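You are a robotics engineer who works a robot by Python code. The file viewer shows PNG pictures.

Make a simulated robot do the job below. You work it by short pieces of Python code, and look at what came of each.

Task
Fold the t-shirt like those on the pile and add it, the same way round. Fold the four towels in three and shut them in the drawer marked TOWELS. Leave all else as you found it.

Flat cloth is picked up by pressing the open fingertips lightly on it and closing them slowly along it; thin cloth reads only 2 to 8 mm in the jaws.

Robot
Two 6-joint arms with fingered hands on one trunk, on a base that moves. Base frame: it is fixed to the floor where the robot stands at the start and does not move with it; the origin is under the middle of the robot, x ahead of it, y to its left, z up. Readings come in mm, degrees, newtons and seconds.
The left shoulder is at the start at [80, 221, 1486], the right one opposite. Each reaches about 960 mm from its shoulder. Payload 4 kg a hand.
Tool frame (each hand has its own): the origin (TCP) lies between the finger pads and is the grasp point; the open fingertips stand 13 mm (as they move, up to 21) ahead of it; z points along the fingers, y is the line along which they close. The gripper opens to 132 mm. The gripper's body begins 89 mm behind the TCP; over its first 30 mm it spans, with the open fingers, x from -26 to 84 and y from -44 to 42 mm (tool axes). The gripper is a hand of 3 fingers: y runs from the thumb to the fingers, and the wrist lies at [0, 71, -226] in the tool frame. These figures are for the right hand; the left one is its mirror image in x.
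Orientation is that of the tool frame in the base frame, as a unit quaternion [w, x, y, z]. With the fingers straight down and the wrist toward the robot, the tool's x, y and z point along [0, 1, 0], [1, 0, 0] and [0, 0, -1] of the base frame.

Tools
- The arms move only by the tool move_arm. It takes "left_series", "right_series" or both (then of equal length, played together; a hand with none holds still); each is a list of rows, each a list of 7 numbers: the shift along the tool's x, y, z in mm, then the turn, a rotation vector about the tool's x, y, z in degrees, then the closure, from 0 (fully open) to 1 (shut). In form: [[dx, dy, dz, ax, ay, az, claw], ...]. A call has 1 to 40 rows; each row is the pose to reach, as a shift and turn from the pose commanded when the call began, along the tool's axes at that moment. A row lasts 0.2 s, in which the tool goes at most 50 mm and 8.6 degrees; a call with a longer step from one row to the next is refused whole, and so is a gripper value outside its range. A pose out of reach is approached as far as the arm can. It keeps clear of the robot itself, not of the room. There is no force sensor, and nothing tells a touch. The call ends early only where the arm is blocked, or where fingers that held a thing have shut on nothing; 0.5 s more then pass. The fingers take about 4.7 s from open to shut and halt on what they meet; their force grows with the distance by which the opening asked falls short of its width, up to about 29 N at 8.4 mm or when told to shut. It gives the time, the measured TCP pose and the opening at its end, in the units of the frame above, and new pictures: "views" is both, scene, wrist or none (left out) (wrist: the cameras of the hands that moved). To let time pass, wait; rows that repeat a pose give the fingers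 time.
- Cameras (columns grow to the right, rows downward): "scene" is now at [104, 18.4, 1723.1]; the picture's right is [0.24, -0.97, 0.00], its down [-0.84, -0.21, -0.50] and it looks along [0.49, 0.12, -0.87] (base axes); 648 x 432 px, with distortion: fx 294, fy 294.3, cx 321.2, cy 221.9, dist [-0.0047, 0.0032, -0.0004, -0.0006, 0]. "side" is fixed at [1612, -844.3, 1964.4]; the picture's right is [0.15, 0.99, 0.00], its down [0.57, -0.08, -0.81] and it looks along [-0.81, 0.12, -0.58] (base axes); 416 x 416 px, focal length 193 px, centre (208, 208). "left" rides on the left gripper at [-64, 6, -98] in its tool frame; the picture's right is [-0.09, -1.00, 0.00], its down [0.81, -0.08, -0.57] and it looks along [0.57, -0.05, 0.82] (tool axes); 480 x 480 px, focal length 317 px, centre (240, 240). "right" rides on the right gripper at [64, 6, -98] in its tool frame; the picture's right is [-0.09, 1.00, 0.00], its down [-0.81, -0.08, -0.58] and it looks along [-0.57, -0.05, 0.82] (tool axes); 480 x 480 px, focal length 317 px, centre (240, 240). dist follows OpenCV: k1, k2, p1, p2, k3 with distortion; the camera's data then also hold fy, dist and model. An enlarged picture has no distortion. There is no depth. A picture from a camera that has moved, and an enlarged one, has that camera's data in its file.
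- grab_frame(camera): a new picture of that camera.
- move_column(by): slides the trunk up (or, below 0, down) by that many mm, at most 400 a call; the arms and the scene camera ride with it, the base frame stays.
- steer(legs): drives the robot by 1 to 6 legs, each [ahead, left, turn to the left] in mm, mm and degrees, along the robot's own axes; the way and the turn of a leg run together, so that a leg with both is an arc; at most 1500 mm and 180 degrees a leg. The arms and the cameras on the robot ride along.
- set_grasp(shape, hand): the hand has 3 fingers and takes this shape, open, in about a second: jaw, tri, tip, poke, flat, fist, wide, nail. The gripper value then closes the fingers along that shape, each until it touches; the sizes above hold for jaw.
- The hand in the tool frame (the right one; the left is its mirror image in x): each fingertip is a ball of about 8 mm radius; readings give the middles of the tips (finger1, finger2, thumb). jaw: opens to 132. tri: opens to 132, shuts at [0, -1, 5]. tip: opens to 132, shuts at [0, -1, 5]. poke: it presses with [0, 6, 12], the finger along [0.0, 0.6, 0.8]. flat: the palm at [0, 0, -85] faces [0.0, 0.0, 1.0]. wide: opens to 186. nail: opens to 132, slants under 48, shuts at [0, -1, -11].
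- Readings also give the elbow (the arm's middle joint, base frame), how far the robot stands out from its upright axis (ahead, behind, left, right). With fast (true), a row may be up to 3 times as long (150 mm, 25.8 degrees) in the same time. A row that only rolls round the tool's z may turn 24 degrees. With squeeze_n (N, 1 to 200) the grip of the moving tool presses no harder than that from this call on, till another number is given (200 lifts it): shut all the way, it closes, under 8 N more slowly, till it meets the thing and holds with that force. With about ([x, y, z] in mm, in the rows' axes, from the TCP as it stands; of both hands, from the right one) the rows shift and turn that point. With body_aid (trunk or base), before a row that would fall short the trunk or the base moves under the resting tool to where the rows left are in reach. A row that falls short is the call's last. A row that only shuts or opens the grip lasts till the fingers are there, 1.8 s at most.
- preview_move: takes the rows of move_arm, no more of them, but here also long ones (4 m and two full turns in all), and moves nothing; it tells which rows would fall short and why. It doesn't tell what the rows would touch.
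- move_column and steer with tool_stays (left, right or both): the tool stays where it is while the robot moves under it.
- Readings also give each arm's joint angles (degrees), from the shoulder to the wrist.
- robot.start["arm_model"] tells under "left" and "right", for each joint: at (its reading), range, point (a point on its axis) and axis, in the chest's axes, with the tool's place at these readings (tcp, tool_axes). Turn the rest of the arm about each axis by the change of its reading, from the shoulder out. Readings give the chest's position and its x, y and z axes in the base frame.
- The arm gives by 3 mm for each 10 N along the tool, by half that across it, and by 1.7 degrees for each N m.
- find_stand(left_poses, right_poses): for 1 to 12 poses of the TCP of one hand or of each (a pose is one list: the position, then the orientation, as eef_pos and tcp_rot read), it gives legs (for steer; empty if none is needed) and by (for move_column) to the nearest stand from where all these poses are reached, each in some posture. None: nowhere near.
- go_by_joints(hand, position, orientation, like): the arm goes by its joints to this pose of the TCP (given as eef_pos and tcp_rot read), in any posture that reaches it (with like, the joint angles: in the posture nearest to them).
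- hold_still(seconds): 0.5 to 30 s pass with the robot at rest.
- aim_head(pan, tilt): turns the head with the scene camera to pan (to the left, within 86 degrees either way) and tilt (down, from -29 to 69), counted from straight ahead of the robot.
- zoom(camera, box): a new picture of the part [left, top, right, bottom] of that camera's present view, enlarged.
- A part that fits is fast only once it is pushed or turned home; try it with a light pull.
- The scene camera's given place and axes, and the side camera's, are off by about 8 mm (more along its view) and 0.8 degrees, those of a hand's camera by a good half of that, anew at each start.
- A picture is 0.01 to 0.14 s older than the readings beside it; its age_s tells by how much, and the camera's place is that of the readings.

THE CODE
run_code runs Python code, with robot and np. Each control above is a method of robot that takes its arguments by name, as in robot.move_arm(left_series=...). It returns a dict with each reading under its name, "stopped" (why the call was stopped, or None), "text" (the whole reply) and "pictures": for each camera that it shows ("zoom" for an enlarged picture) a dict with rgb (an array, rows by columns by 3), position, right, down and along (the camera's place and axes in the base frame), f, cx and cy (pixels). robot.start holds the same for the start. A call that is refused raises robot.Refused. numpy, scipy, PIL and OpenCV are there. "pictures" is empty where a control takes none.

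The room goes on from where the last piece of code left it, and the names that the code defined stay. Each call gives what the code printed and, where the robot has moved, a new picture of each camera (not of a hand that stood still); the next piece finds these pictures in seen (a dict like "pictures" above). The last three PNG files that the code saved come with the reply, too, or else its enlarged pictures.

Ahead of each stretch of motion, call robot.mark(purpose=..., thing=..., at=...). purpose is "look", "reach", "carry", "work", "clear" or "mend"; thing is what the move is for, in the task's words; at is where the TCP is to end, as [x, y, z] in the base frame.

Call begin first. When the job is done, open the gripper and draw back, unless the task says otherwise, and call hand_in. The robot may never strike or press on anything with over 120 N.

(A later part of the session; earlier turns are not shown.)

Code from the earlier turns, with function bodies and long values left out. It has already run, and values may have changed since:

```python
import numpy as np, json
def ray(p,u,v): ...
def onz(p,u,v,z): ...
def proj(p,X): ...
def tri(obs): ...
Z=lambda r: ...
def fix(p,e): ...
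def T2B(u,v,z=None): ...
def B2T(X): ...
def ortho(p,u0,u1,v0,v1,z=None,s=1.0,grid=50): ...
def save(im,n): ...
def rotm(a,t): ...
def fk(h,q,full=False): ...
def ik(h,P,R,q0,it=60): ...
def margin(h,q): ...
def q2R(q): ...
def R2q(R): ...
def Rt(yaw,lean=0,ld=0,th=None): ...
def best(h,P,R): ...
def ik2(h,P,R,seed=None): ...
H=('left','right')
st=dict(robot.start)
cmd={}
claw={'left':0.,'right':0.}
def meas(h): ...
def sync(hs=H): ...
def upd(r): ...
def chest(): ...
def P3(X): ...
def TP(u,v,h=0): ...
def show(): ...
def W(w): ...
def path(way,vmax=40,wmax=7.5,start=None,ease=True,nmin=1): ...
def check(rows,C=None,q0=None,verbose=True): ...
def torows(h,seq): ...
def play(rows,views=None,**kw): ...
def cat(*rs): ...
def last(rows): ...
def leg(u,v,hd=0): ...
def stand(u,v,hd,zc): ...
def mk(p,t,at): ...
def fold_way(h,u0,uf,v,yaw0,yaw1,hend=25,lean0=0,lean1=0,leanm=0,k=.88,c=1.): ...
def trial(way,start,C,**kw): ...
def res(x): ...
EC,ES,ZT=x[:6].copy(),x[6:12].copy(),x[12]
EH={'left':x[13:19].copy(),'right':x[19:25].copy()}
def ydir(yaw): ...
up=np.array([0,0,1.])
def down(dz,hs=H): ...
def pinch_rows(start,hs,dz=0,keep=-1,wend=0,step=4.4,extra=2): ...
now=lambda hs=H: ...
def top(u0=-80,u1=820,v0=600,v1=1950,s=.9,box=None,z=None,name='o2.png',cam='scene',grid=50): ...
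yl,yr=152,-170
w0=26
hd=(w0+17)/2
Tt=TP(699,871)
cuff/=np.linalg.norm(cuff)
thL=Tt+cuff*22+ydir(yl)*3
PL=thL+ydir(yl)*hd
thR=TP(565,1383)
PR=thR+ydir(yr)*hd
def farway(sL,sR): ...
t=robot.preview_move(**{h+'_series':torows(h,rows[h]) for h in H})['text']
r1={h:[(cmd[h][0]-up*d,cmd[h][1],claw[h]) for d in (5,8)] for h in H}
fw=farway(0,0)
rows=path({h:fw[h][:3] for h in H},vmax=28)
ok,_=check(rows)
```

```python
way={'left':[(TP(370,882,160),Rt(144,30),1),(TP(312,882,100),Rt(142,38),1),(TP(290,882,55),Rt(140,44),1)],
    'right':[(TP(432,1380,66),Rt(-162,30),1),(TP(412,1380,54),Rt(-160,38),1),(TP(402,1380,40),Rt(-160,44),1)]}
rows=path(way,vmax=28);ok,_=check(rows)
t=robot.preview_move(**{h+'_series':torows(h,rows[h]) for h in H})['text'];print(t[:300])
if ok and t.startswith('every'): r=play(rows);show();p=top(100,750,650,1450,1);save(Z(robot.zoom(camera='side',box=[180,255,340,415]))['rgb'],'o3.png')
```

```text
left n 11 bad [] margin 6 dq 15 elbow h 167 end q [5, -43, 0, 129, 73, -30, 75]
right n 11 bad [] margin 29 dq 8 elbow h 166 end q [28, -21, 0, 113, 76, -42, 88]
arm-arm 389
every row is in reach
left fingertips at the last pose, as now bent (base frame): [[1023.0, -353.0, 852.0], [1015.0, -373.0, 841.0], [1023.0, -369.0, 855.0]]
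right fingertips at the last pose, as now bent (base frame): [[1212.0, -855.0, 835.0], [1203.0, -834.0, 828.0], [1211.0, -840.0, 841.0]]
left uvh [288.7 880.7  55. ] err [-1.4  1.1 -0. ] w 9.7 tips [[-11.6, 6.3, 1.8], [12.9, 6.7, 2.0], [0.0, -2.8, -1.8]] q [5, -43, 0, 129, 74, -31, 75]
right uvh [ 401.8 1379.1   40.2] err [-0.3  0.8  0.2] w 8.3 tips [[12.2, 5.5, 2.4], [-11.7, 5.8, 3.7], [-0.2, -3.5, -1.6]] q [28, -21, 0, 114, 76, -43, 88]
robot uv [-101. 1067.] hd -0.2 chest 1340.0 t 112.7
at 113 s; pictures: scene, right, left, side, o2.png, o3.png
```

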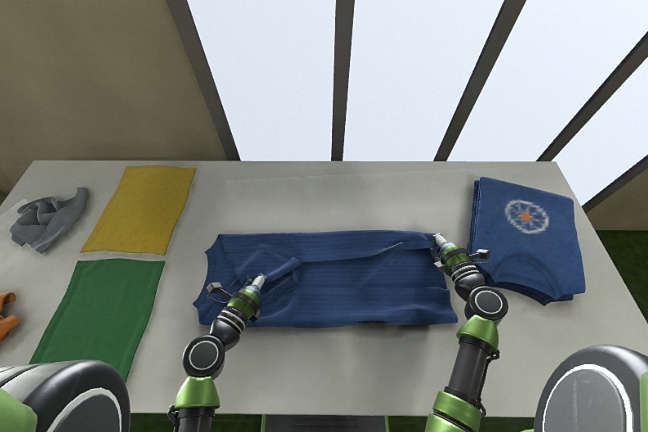

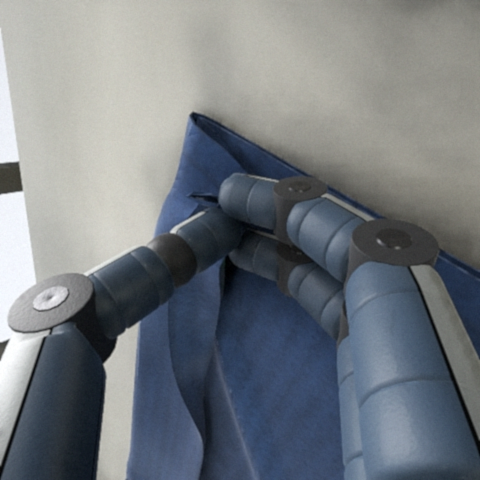

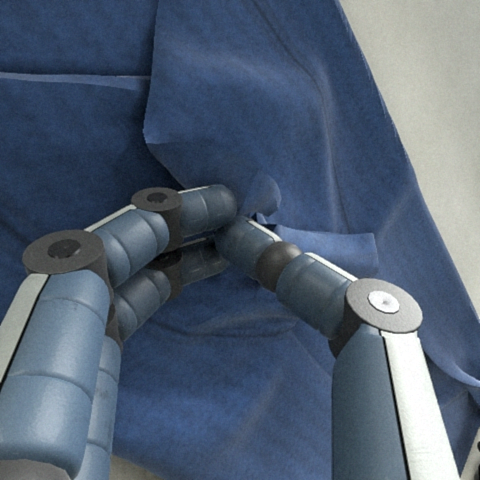

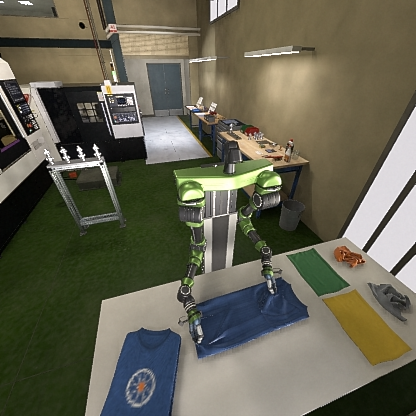

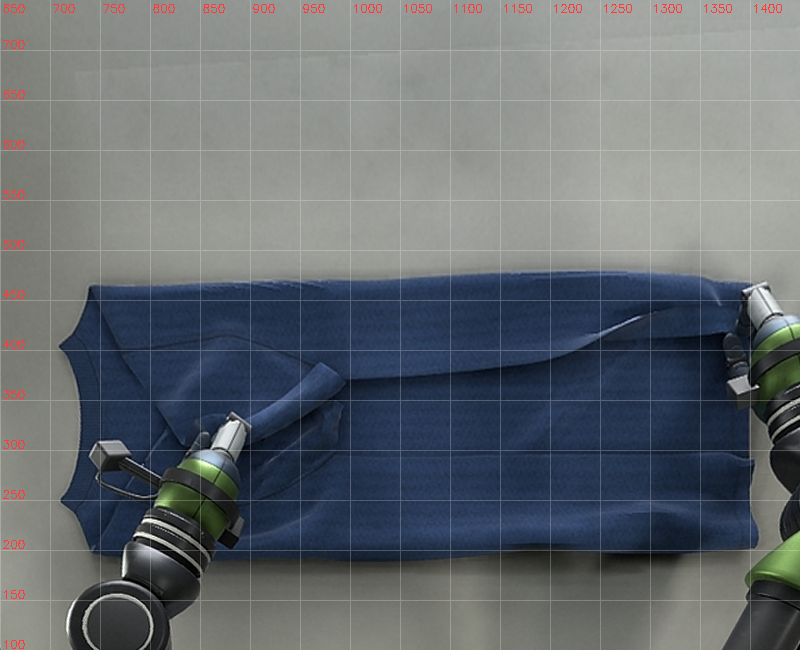

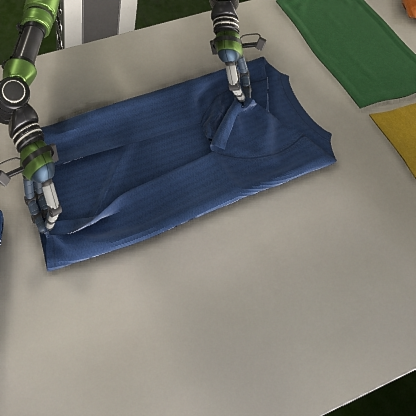

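```python
r0=path({'left':[(TP(280,882,42),Rt(140,44),1)],'right':[(TP(398,1380,33),Rt(-165,30),1)]},vmax=12)
play(r0)
mk('clear','t-shirt hem',TP(330,1100,100))
r1=path({'right':[(TP(398,1380,36),Rt(-168,18),W(24))]},ease=False,nmin=5)
r2=path({'right':[(TP(368,1380,36),Rt(-168,10),W(26)),(TP(335,1378,50),Rt(-165,6),W(26)),(TP(320,1320,100),Rt(-155,6),W(26)),(TP(345,1090,100),Rt(-135,6),W(26))]},vmax=30,start=last(r1))
rows=cat(r1,r2);ok,_=check(rows)
t=robot.preview_move(right_series=torows('right',rows['right']))['text'];print(t[:100])
if ok and t.startswith('every'):
    r=play(rows,views='wrist');show();WR4=fix(r['pictures']['right'],EH['right'])
    e1=top(250,450,830,1050,3,z=ZT+25,grid=25,name='o1.png');e2=top(250,450,830,1050,3,z=ZT+25,grid=25,cam='side',name='o2.png');save(e2['rgb'],'o3.png')
```

```text
right n 20 bad [] margin 10 dq 7 elbow h 166 end q [-27, -3, 0, 126, 10, -79, 162]
every row is in reach
right fingertips at the last pose, as now bent (base frame): [[1115.0, -576.0,
left uvh [279.8 881.   41.1] err [-0.4  0.9 -0.9] w 9.7 tips [[-11.6, 6.3, 1.8], [12.9, 6.7, 2.0], [0.0, -2.8, -1.8]] q [6, -44, 0, 127, 79, -30, 69]
right uvh [ 344.  1089.    99.8] err [-1.2  0.8 -0.2] w 26.6 tips [[12.1, 20.3, 5.0], [-13.1, 20.8, 5.1], [0.2, -21.6, 4.4]] q [-28, -3, 0, 126, 9, -80, 163]
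robot uv [-101. 1067.] hd -0.2 chest 1340.0 t 119.6
at 120 s; pictures: scene, right, left, side, o1.png, o2.png, o3.png
```

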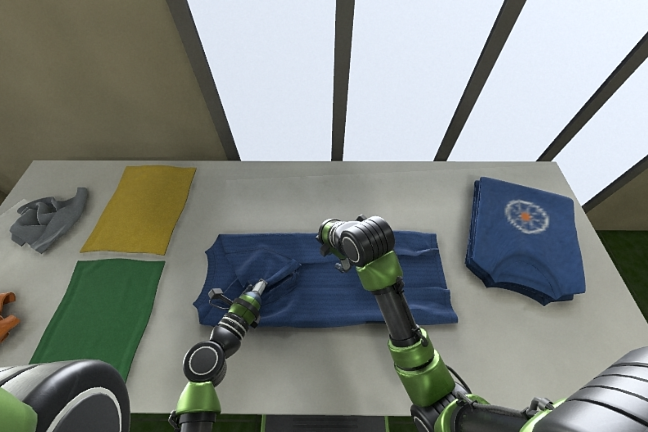

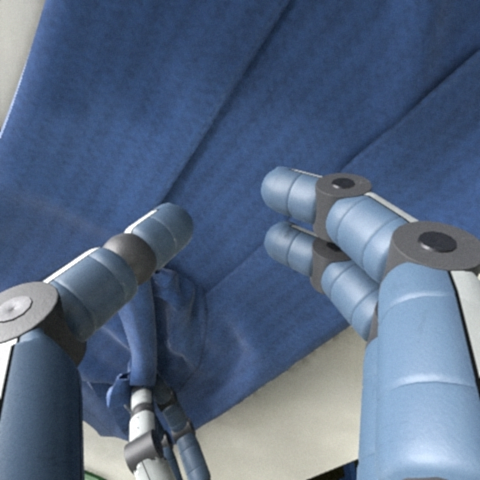

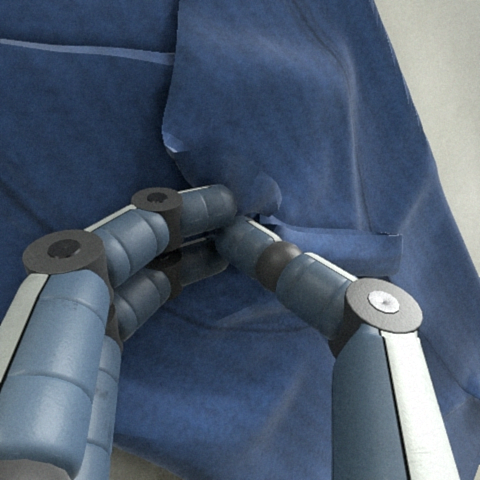

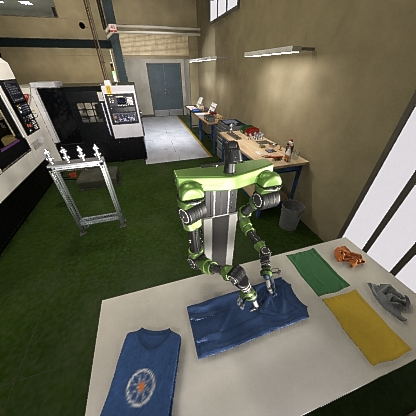

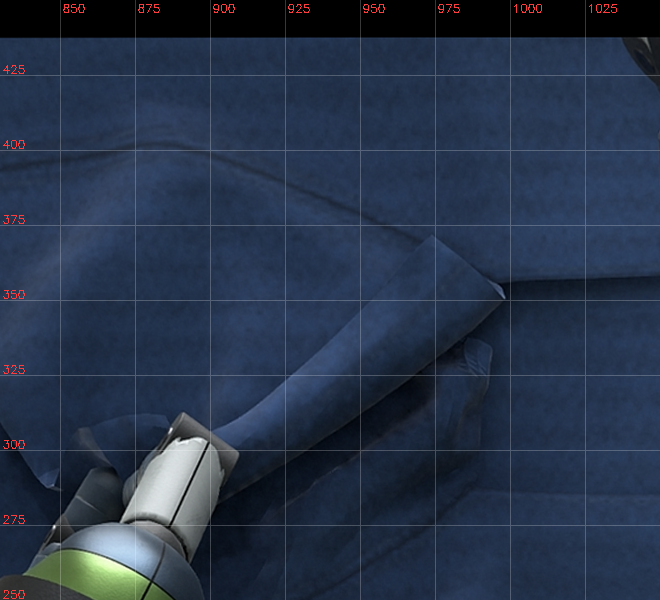

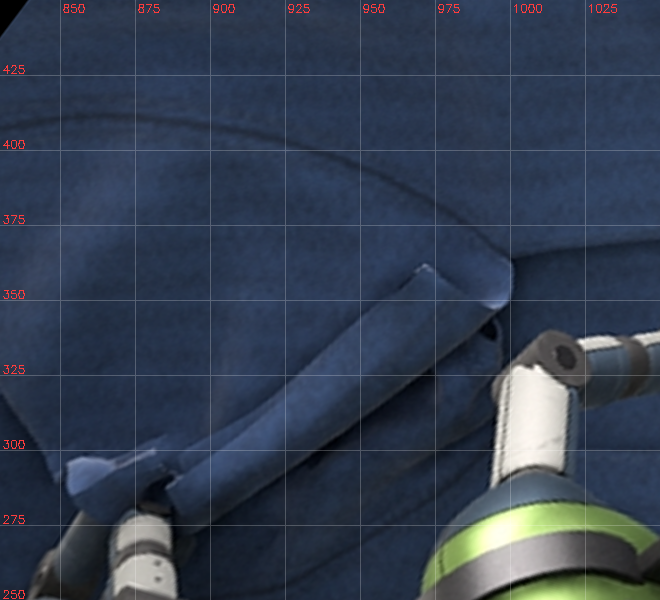

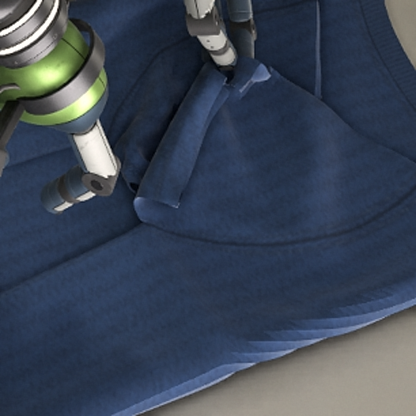

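```python
mk('mend','t-shirt cuff',TP(305,1010,45))
Rh=Rt(-122,14,-122);off=Rh@np.array([0,-22,4.])
pts=[(384,948,62),(380,949,24)]
r1=path({'right':[(TP(*a)-off,Rh,W(26)) for a in pts]},vmax=30)
pts=[(358,962,25),(344,972,36),(328,982,41),(310,994,33),(303,1000,50),(300,1030,105)]
r2=path({'right':[(TP(*a)-off,Rh,W(26)) for a in pts]},vmax=14,start=last(r1))
rows=cat(r1,r2);ok,_=check({'right':rows['right'],'left':[(*cmd['left'],1)]*len(rows['right'])})
t=robot.preview_move(right_series=torows('right',rows['right']))['text'];print(t[:100])
if ok and t.startswith('every'):
    r=play(rows);show();p=top(100,600,650,1450,1);save(Z(robot.zoom(camera='side',box=[235,270,315,350]))['rgb'],'o3.png')
```

```text
right n 23 bad [] margin 7 dq 7 elbow h 168 end q [-37, 7, 0, 120, 9, -102, 163]
left n 23 bad [] margin 20 dq 1 elbow h 246 end q [5, -44, 0, 127, 78, -30, 70]
arm-arm 117
every row is in reach
right fingertips at the last pose, as now bent (base frame): [[1049.0, -555.0,
left uvh [279.9 880.9  41. ] err [-0.3  1.1 -1. ] w 9.7 tips [[-11.6, 6.3, 1.8], [12.9, 6.7, 2.0], [0.0, -2.8, -1.8]] q [6, -44, 0, 127, 79, -30, 69]
right uvh [ 288.9 1046.3  113.9] err [-0.5  0.9 -0.3] w 25.9 tips [[12.1, 20.3, 5.0], [-13.1, 20.8, 5.1], [0.2, -21.6, 4.4]] q [-38, 6, 0, 121, 9, -102, 163]
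robot uv [-101. 1067.] hd -0.2 chest 1340.0 t 124.7
at 125 s; pictures: scene, right, side, o2.png, o3.png
```

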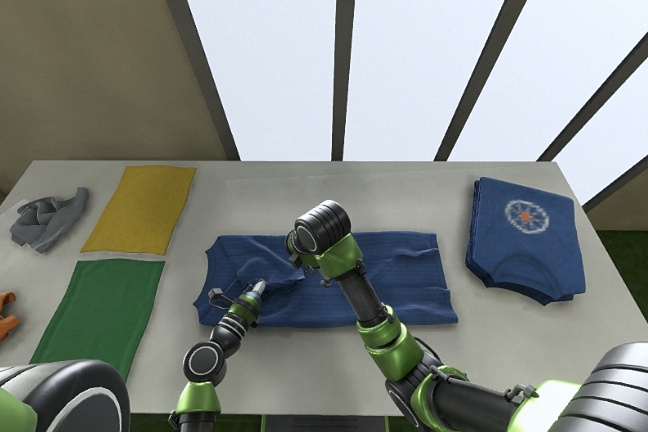

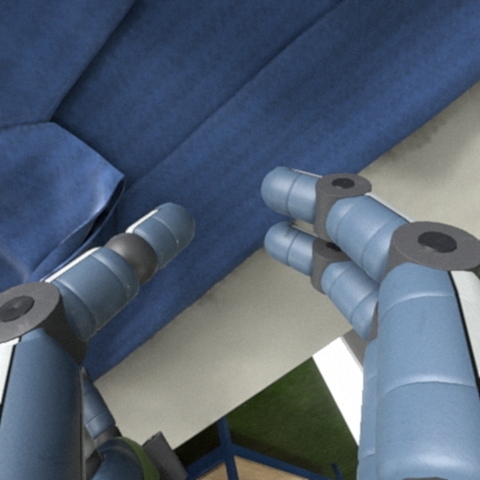

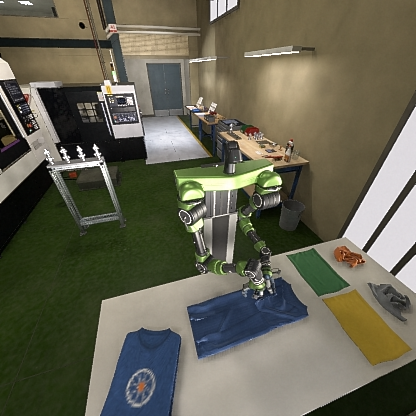

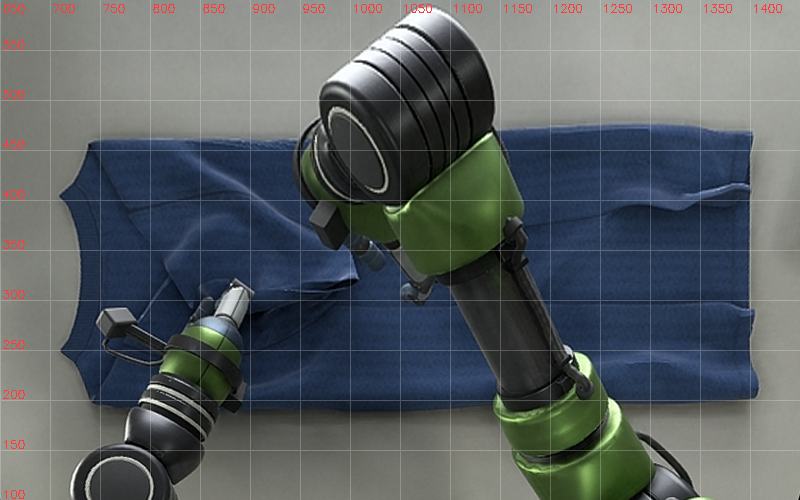

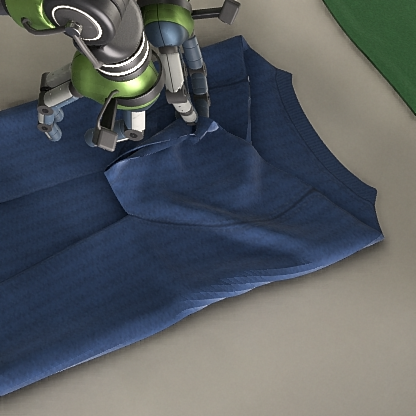

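```python
mk('clear','t-shirt',TP(300,900,110))
r1=path({'left':[(TP(279,882,43),Rt(142,22),W(24))]},ease=False,nmin=5)
r2=path({'left':[(TP(255,878,43),Rt(142,14),W(26)),(TP(235,876,60),Rt(140,12),W(26)),(TP(300,900,115),Rt(135,12),W(26))]},vmax=22,start=last(r1))
rows=cat(r1,r2);ok,_=check(rows)
t=robot.preview_move(left_series=torows('left',rows['left']))['text'];print(t[:200])
if ok and t.startswith('every'):
    r=play(rows);show();p=top(150,520,680,1430,1.4,name='o1.png');p=top(150,520,680,1430,1.4,cam='side');save(Z(robot.zoom(camera='scene',box=[395,220,475,335]))['rgb'],'o3.png')
```

```text
left n 14 bad [] margin 3 dq 16 elbow h 176 end q [-1, -19, 0, 141, 27, -80, 139]
every row is in reach
left fingertips at the last pose, as now bent (base frame): [[1036.0, -370.0, 910.0], [1023.0, -389.0, 907.0], [1037.0, -385.0, 914.0]]
left uvh [300.6 898.6 114.4] err [ 0.4  1.4 -0.6] w 24.1 tips [[-13.5, 21.2, 4.9], [11.7, 20.7, 5.0], [-0.2, -20.8, 3.6]] q [-1, -20, 0, 142, 27, -80, 138]
right uvh [ 289.1 1046.3  113.9] err [-0.3  0.9 -0.3] w 25.9 tips [[12.1, 20.3, 5.0], [-13.1, 20.8, 5.1], [0.2, -21.6, 4.4]] q [-38, 6, 0, 121, 9, -102, 163]
robot uv [-101. 1067.] hd -0.2 chest 1340.0 t 128.3
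at 128 s; pictures: scene, left, side, o1.png, o2.png, o3.png
```

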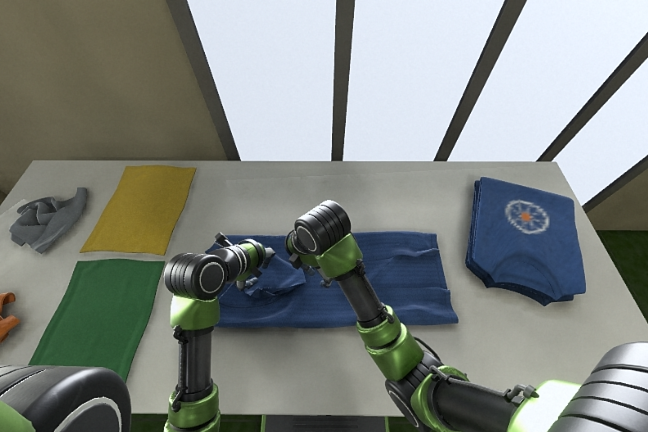

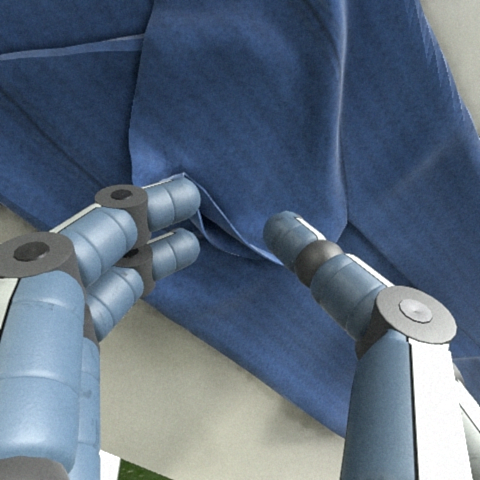

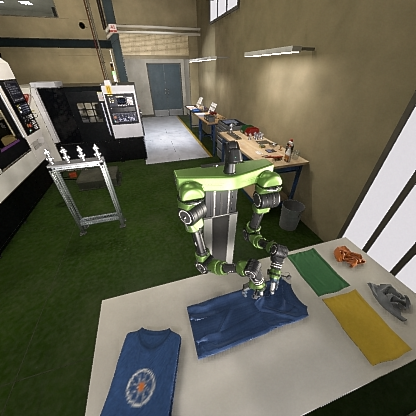

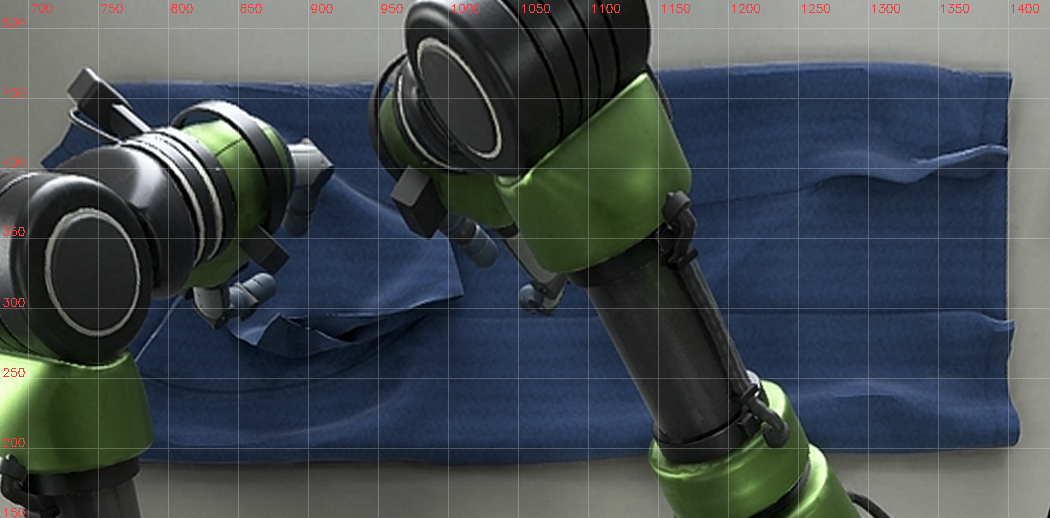

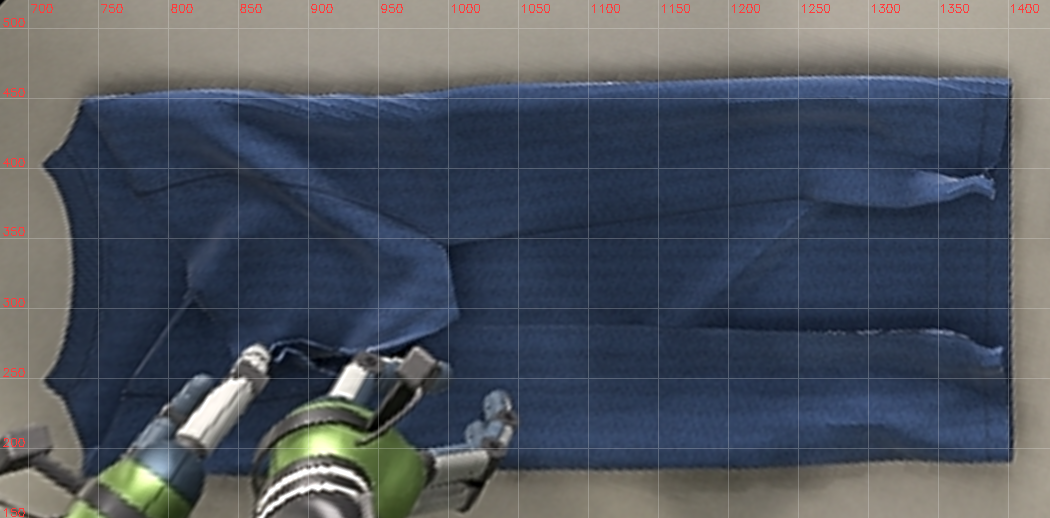

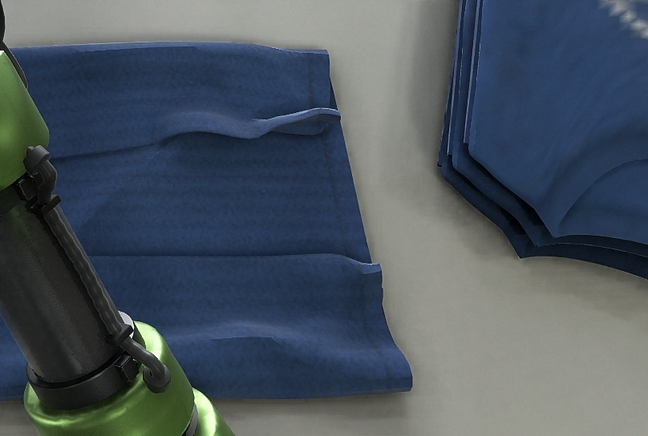

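```python
uL,uR=440,222
g={'left':(TP(445,1382,18),Rt(135),1),'right':(TP(218,1380,18),Rt(-135),1)}
upw={'left':[(TP(uL,1362,90),Rt(132,3,-90),1),(TP(uL,1270,205),Rt(125,12,-70),1)],'right':[(TP(uR,1362,90),Rt(-132,3,-60),1),(TP(uR,1270,205),Rt(-122,14,-30),1)]}
for d0,vv,hd_,zc_ in [(200,1320,0,1485),(190,1290,-15,1485)]:
    print('--',d0,vv,hd_,zc_)
    trial(upw,g,stand(-d0,vv,hd_,zc_))
    s2_={'left':(TP(uL,850,205),Rt(125,12,-70),1),'right':(TP(uR,850,205),Rt(-122,14,-30),1)}
    dnw={'left':[(TP(uL,780,125),Rt(122,25,-85),1),(TP(uL,745,50),Rt(120,35,-90),1)],'right':[(TP(uR,780,125),Rt(-110,22,-65),1),(TP(uR,745,50),Rt(-105,30,-80),1)]}
    trial(dnw,s2_,stand(-d0,vv-420,hd_,zc_))
```

```text
-- 200 1320 0 1485
 start left [-24.  42.   0.  21.  29. -28. 137.] 0 elbow [ 330.  106. -254.]
 start right [-21. -10.   0.  95.  20. -49. 148.] 0 elbow [  50. -232. -376.]
left n 8 bad [] margin 28 dq 14 elbow h 352 end q [-8, 21, 0, 85, 39, -72, 133]
right n 8 bad [] margin 12 dq 5 elbow h 311 end q [-43, -2, 0, 117, -1, -73, 160]
arm-arm 134
 start left [ -8.  21.   0.  85.  39. -72. 133.] 0 elbow [ 245.  197. -336.]
 start right [-43.  -2.   0. 117.  -1. -73. 160.] 0 elbow [  96. -205. -376.]
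left n 7 bad [(6, 4)] margin 0 dq 27 elbow h 349 end q [12, 48, 0, 2, 81, -72, 67]
right n 7 bad [] margin 12 dq 13 elbow h 313 end q [-55, 25, 0, 57, -7, -66, 157]
arm-arm 97
-- 190 1290 -15 1485
 start left [-13.  23.   0.  53.  18. -39. 153.] 0 elbow [ 256.  180. -328.]
 start right [-31.  -4.   0.  89.  24. -51. 141.] 0 elbow [  88. -215. -376.]
left n 8 bad [] margin 20 dq 9 elbow h 328 end q [6, 11, 0, 99, 38, -74, 137]
right n 8 bad [] margin 19 dq 5 elbow h 311 end q [-51, 2, 0, 113, 5, -73, 153]
arm-arm 133
 start left [  6.  11.   0.  99.  38. -74. 137.] 0 elbow [ 188.  231. -360.]
 start right [-51.   2.   0. 113.   5. -73. 153.] 0 elbow [ 110. -182. -373.]
left n 7 bad [] margin 36 dq 12 elbow h 326 end q [29, 20, 0, 51, 75, -79, 91]
right n 7 bad [] margin 19 dq 13 elbow h 316 end q [-64, 28, 0, 51, -5, -63, 152]
arm-arm 81
at 128 s; pictures: none, as the robot has not moved
```

```python
upw={'left':[(TP(uL,1366,85),Rt(132,3,-90),1),(TP(uL,1285,190),Rt(128,12,-70),1)],'right':[(TP(uR,1366,85),Rt(-132,2,-60),1),(TP(uR,1285,190),Rt(-125,8,-30),1)]}
for d0,vv,hd_,zc_ in [(190,1250,-20,1485),(200,1230,-20,1470)]:
    print('--',d0,vv,hd_,zc_)
    trial(upw,g,stand(-d0,vv,hd_,zc_))
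    s2_={'left':(TP(uL,820,190),Rt(128,12,-70),1),'right':(TP(uR,820,190),Rt(-125,8,-30),1)}
    dnw={'left':[(TP(uL,770,120),Rt(126,22,-85),1),(TP(uL,745,50),Rt(125,32,-90),1)],'right':[(TP(uR,770,120),Rt(-115,16,-65),1),(TP(uR,745,50),Rt(-110,24,-80),1)]}
    trial(dnw,s2_,stand(-d0,vv-465,hd_,zc_))
```

```text
-- 190 1250 -20 1485
 start left [-11.  23.   0.  53.  14. -38. 158.] 0 elbow [ 256.  185. -329.]
 start right [-29.  -2.   0.  87.  28. -54. 133.] 0 elbow [  99. -210. -376.]
left n 8 bad [] margin 14 dq 8 elbow h 325 end q [4, 9, 0, 99, 33, -68, 144]
right n 8 bad [] margin 24 dq 5 elbow h 312 end q [-45, 2, 0, 111, 14, -74, 148]
arm-arm 155
 start left [  4.   9.   0.  99.  33. -68. 144.] 0 elbow [ 176.  228. -363.]
 start right [-45.   2.   0. 111.  14. -74. 148.] 0 elbow [ 112. -188. -373.]
left n 7 bad [] margin 30 dq 8 elbow h 321 end q [24, 12, 0, 64, 72, -67, 103]
right n 7 bad [] margin 25 dq 9 elbow h 315 end q [-59, 16, 0, 71, 1, -65, 145]
arm-arm 126
-- 200 1230 -20 1470
 start left [-13.  26.   0.  51.  13. -39. 160.] 0 elbow [ 273.  177. -318.]
 start right [-25.  -1.   0.  89.  29. -58. 131.] 0 elbow [ 104. -209. -376.]
left n 8 bad [] margin 12 dq 8 elbow h 315 end q [2, 12, 0, 98, 31, -68, 147]
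right n 8 bad [] margin 27 dq 5 elbow h 297 end q [-41, 3, 0, 113, 16, -77, 145]
arm-arm 157
 start left [  2.  12.   0.  98.  31. -68. 147.] 0 elbow [ 194.  225. -358.]
 start right [-41.   3.   0. 113.  16. -77. 145.] 0 elbow [ 118. -186. -373.]
left n 7 bad [] margin 27 dq 8 elbow h 310 end q [21, 13, 0, 65, 71, -65, 106]
right n 7 bad [] margin 27 dq 8 elbow h 301 end q [-57, 15, 0, 75, 2, -68, 142]
arm-arm 136
at 128 s; pictures: none, as the robot has not moved
```

```python
mk('reach','t-shirt hem',g['left'][0])
r=upd(robot.move_column(by=135));sync()
r=upd(robot.steer(legs=[leg(-200,1230,-20)]));sync();show()
rows=path({h:[(g[h][0]+up*65,g[h][1],W(32)),(g[h][0]+up*20,g[h][1],W(32))] for h in H},vmax=40);ok,_=check(rows)
t=robot.preview_move(**{h+'_series':torows(h,rows[h]) for h in H})['text'];print(t[:200])
if ok and t.startswith('every'): r=play(rows,views='wrist');show()
```

```text
left uvh [ 237.  1202.5  248. ] err [0. 0. 0.] w 24.1 tips [[-13.5, 21.2, 4.9], [11.7, 20.7, 5.0], [-0.2, -20.8, 3.6]] q [-1, -20, 0, 141, 27, -80, 138]
right uvh [ 176.2 1337.9  248.4] err [0. 0. 0.] w 25.9 tips [[12.1, 20.3, 5.0], [-13.1, 20.8, 5.1], [0.2, -21.6, 4.4]] q [-38, 6, 0, 120, 9, -102, 163]
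robot uv [-196. 1228.] hd -20.2 chest 1475.6 t 132.2
left n 13 bad [] margin 8 dq 8 elbow h 301 end q [-13, 25, 0, 56, 11, -42, 163]
right n 13 bad [] margin 10 dq 5 elbow h 303 end q [-25, -2, 0, 92, 29, -61, 132]
arm-arm 117
every row is in reach
left fingertips at the last pose, as now bent (base frame): [[1240.0, -819.0, 832.0], [1226.0, -838.0, 832.0], [1267.0, -853.0, 833.0]]
right fingertips at the last pose, as now 
left uvh [ 442.5 1385.3   39.3] err [-1.9 -3.6  1.3] w 29.9 tips [[-11.7, 25.1, 6.5], [11.8, 23.4, 4.9], [-0.1, -26.1, 4.3]] q [-13, 24, 0, 58, 11, -43, 163]
right uvh [ 215.4 1382.7   39.2] err [-2.1 -3.1  1.2] w 31.0 tips [[12.4, 24.4, 4.8], [-12.4, 22.5, 4.5], [-0.1, -24.3, 3.9]] q [-25, -3, 0, 93, 29, -61, 132]
robot uv [-197. 1229.] hd -20.2 chest 1475.6 t 135.5
at 135 s; pictures: scene, right, left, side
```

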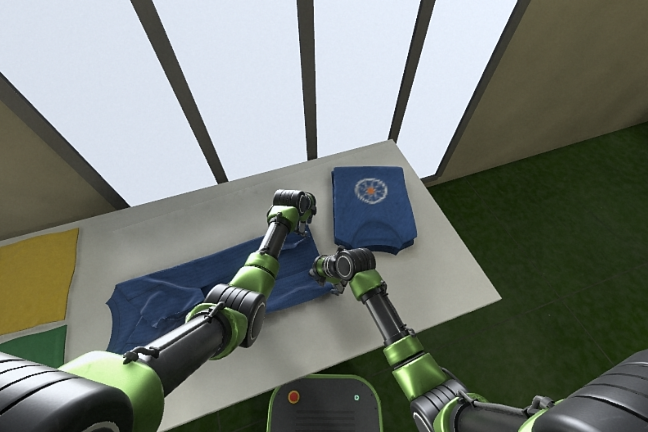

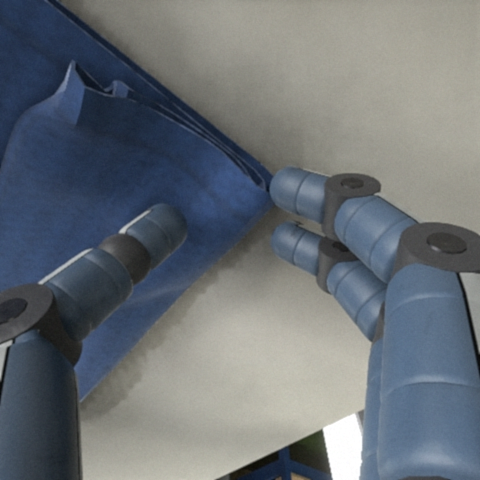

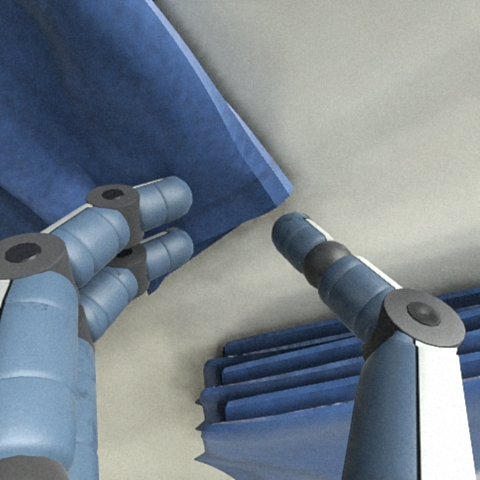

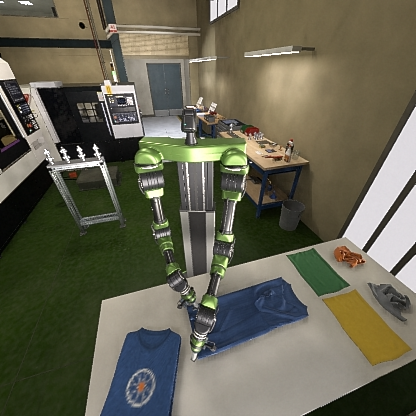

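```python
def wc(h): return fix(robot.grab_frame(camera=h)['pictures'][h],EH[h])
cR=onz(wc('right'),274,199,ZT+6);cL=onz(wc('left'),294,193,ZT+6);print(P3(cL),P3(cR))
sync()
PL=cL+ydir(135)*28;PR=cR-ydir(-135)*34;PL[2]=PR[2]=ZT+17.5
print(P3(PL),P3(PR))
mk('work','t-shirt',TP(uL,745,50))
r1=path({'left':[(PL+up*9,Rt(135),W(32)),(PL,Rt(135),W(32))],'right':[(PR+up*9,Rt(-135),W(32)),(PR,Rt(-135),W(32))]},vmax=10)
r=play(r1);show()
r=play(pinch_rows(now(),H,keep={'left':1,'right':-1}));show()
```

```text
[ 463.905 1400.577    6.   ] [ 197.82  1390.345    6.   ]
[ 444.106 1380.778   17.5  ] [ 221.861 1366.303   17.5  ]
left uvh [ 444.8 1380.8   20.6] err [0.7 0.1 3.1] w 31.0 tips [[-11.7, 23.0, 4.8], [12.1, 24.2, 4.4], [-0.5, -25.1, 3.8]] q [-13, 26, 0, 52, 12, -39, 161]
right uvh [ 222.6 1366.2   19.7] err [0.7 0.2 2.2] w 31.7 tips [[12.4, 24.4, 4.8], [-12.4, 22.5, 4.5], [0.1, -24.2, 3.7]] q [-27, -1, 0, 88, 28, -56, 133]
robot uv [-197. 1229.] hd -20.2 chest 1475.7 t 137.4
left uvh [ 434.7 1371.    18.4] err [ 0.5 -0.   0.9] w 13.3 tips [[-11.5, 8.6, 2.5], [12.2, 10.4, 2.6], [-0.2, -8.0, -0.8]] q [-12, 22, 0, 57, 12, -40, 161]
right uvh [ 231.8 1356.6   17.6] err [ 0.1 -0.2  0.1] w 7.2 tips [[12.0, 6.2, 2.7], [-12.1, 7.0, 2.9], [0.1, -3.9, 0.1]] q [-29, 1, 0, 86, 27, -56, 134]
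robot uv [-197. 1229.] hd -20.2 chest 1475.6 t 140.0
at 140 s; pictures: scene, right, left, side
```

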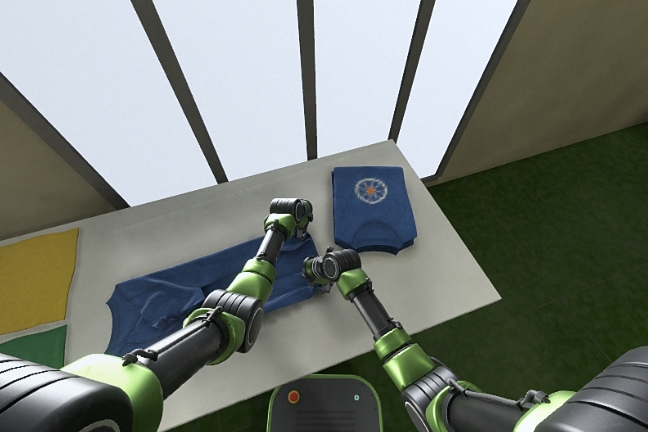

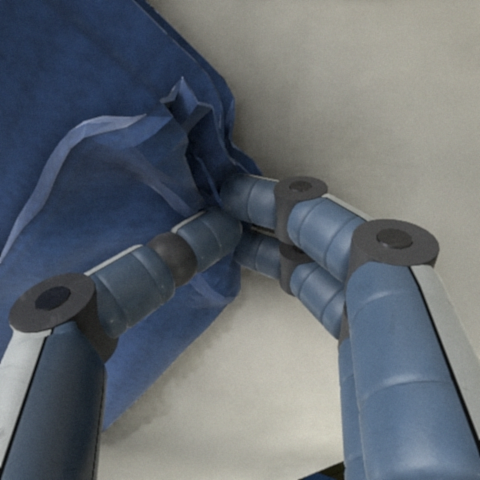

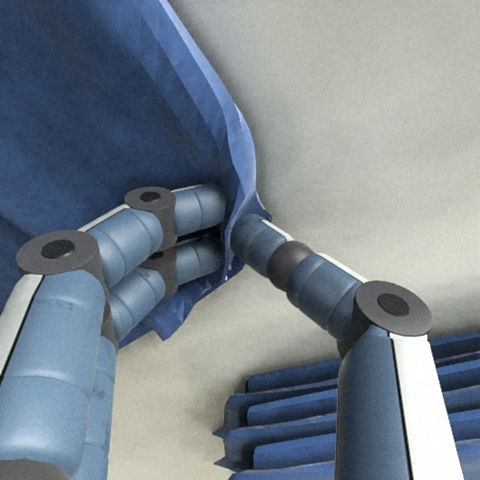

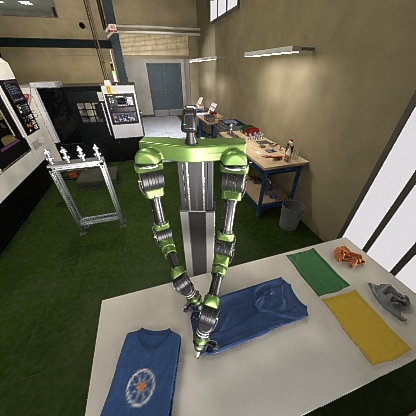

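```python
uL,uR=436,229
upw={'left':[(TP(uL,1355,85),Rt(132,3,-90),1),(TP(uL,1275,185),Rt(128,12,-70),1)],'right':[(TP(uR,1342,85),Rt(-132,2,-60),1),(TP(uR,1264,182),Rt(-125,8,-30),1)]}
rows=path(upw,vmax=25);ok,_=check(rows)
if ok: r=play(rows);show();robot.zoom(camera='side',box=[170,240,330,400])
```

```text
left n 10 bad [] margin 12 dq 6 elbow h 317 end q [3, 11, 0, 98, 32, -68, 145]
right n 10 bad [] margin 25 dq 4 elbow h 303 end q [-44, 4, 0, 109, 15, -74, 147]
arm-arm 146
left uvh [ 435.7 1273.6  184.9] err [-0.5  1.3 -0.1] w 12.2 tips [[-11.5, 8.6, 2.5], [11.6, 9.4, 2.9], [-0.2, -8.0, -0.8]] q [3, 10, 0, 99, 32, -68, 145]
right uvh [ 229.5 1263.1  181.3] err [ 0.4  0.9 -0.7] w 6.1 tips [[11.6, 5.0, 2.3], [-12.1, 7.0, 2.9], [0.1, -3.9, 0.1]] q [-44, 3, 0, 110, 15, -74, 147]
robot uv [-197. 1229.] hd -20.2 chest 1475.6 t 143.0
at 143 s; pictures: scene, right, left, side, 191_zoom.png
```

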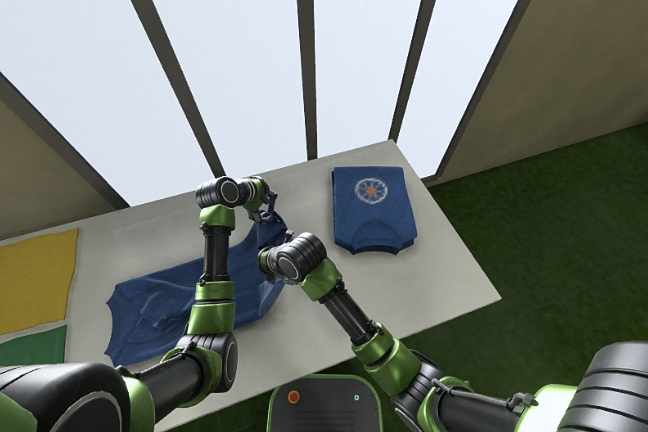

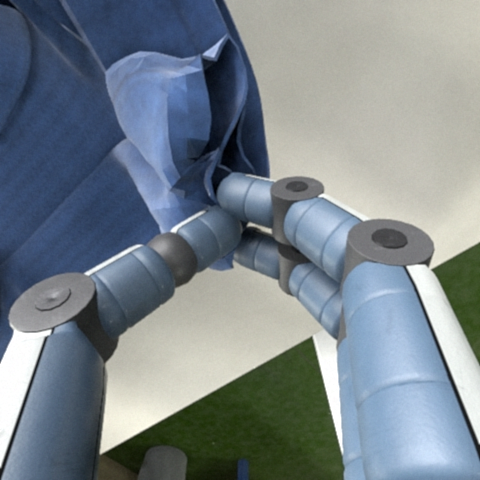

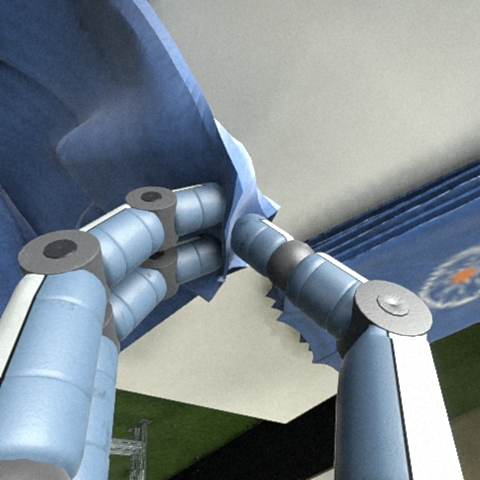

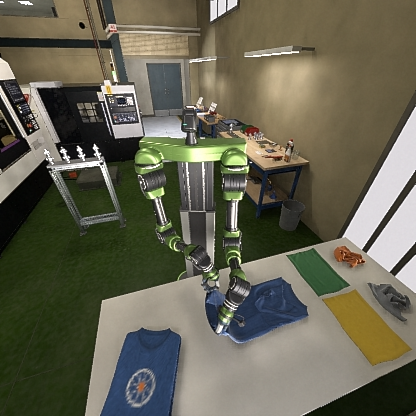

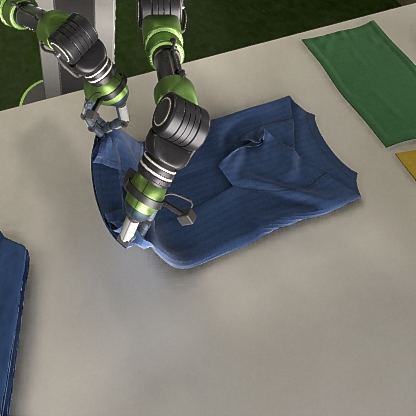

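```python
r=upd(robot.steer(legs=[leg(-201,790,-20.2)]));sync();show()
p=top(100,550,650,1250,1.4,name='o1.png');save(Z(robot.zoom(camera='side',box=[215,235,335,355]))['rgb'],'o3.png')
```

```text
left uvh [429.9 838.5 185.5] err [0. 0. 0.] w 11.9 tips [[-11.5, 8.6, 2.5], [11.6, 9.4, 2.9], [-0.2, -8.0, -0.8]] q [3, 10, 0, 99, 32, -68, 146]
right uvh [223.8 827.7 180.9] err [0. 0. 0.] w 6.1 tips [[11.6, 5.0, 2.3], [-12.1, 7.0, 2.9], [0.1, -3.9, 0.1]] q [-44, 3, 0, 110, 15, -74, 147]
robot uv [-202.  789.] hd -19.8 chest 1475.6 t 148.3
at 149 s; pictures: scene, right, left, side, o1.png, o3.png
```

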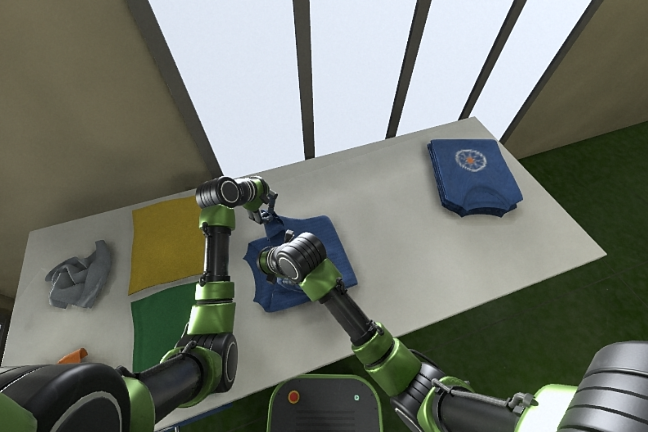

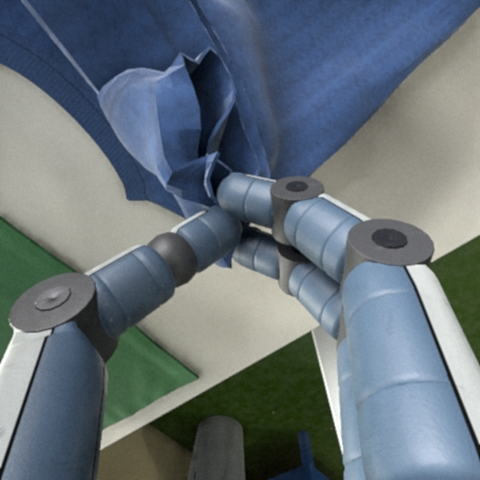

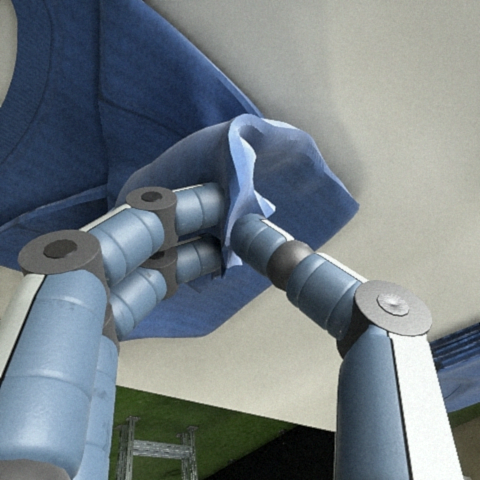

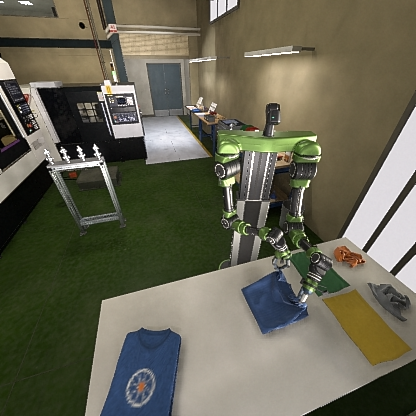

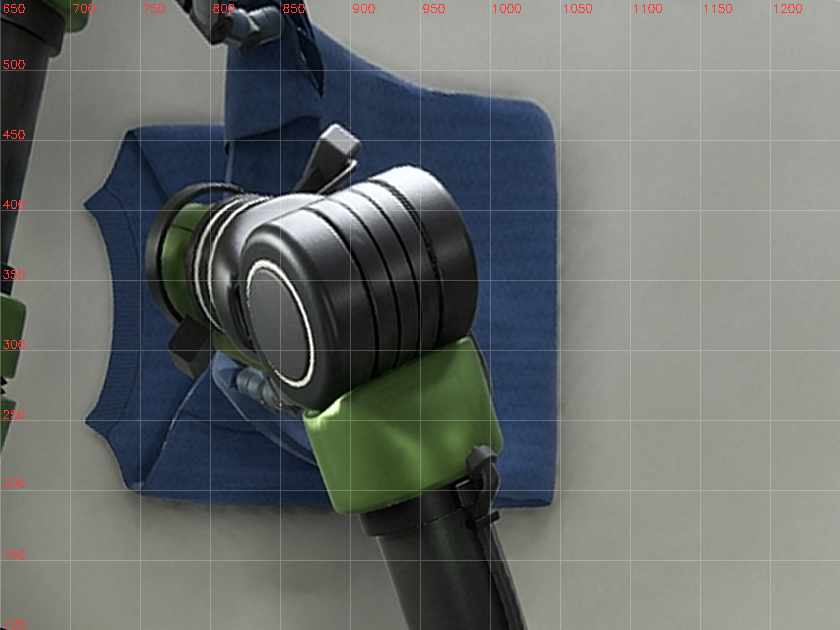

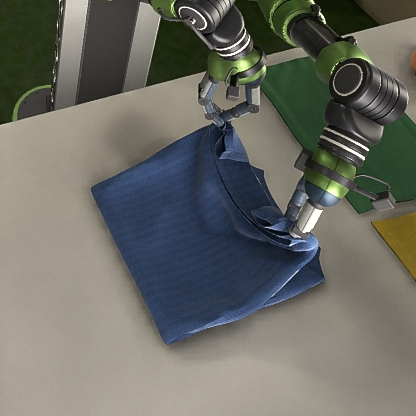

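```python
dnw={'left':[(TP(435,785,122),Rt(126,22,-85),1),(TP(440,752,52),Rt(125,34,-90),1)],'right':[(TP(218,790,118),Rt(-115,18,-65),1),(TP(214,764,52),Rt(-110,28,-80),1)]}
rows=path(dnw,vmax=22);ok,_=check(rows)
t=robot.preview_move(**{h+'_series':torows(h,rows[h]) for h in H})['text'];print(t[:100])
if ok and t.startswith('every'): r=play(rows);show();p=top(100,550,650,1250,1.4,name='o1.png');save(Z(robot.zoom(camera='side',box=[225,245,325,345]))['rgb'],'o3.png')
```

```text
left n 10 bad [] margin 28 dq 6 elbow h 314 end q [24, 14, 0, 62, 74, -68, 103]
right n 10 bad [] margin 26 dq 6 elbow h 306 end q [-60, 17, 0, 71, -3, -68, 145]
arm-arm 124
every row is in reach
left fingertips at the last pose, as now bent (base frame): [[1153.0, -205.0, 
left uvh [439.5 750.9  51.9] err [-0.7  1.1 -0.1] w 11.9 tips [[-11.5, 8.6, 2.5], [11.6, 9.4, 2.9], [-0.2, -8.0, -0.8]] q [24, 13, 0, 64, 74, -68, 103]
right uvh [214.  761.8  52.1] err [-0.3  2.2  0.1] w 6.1 tips [[11.6, 5.0, 2.3], [-11.7, 7.4, 4.6], [0.1, -3.9, 0.1]] q [-60, 16, 0, 72, -3, -68, 146]
robot uv [-202.  789.] hd -19.8 chest 1475.6 t 152.7
at 153 s; pictures: scene, right, left, side, o1.png, o3.png
```

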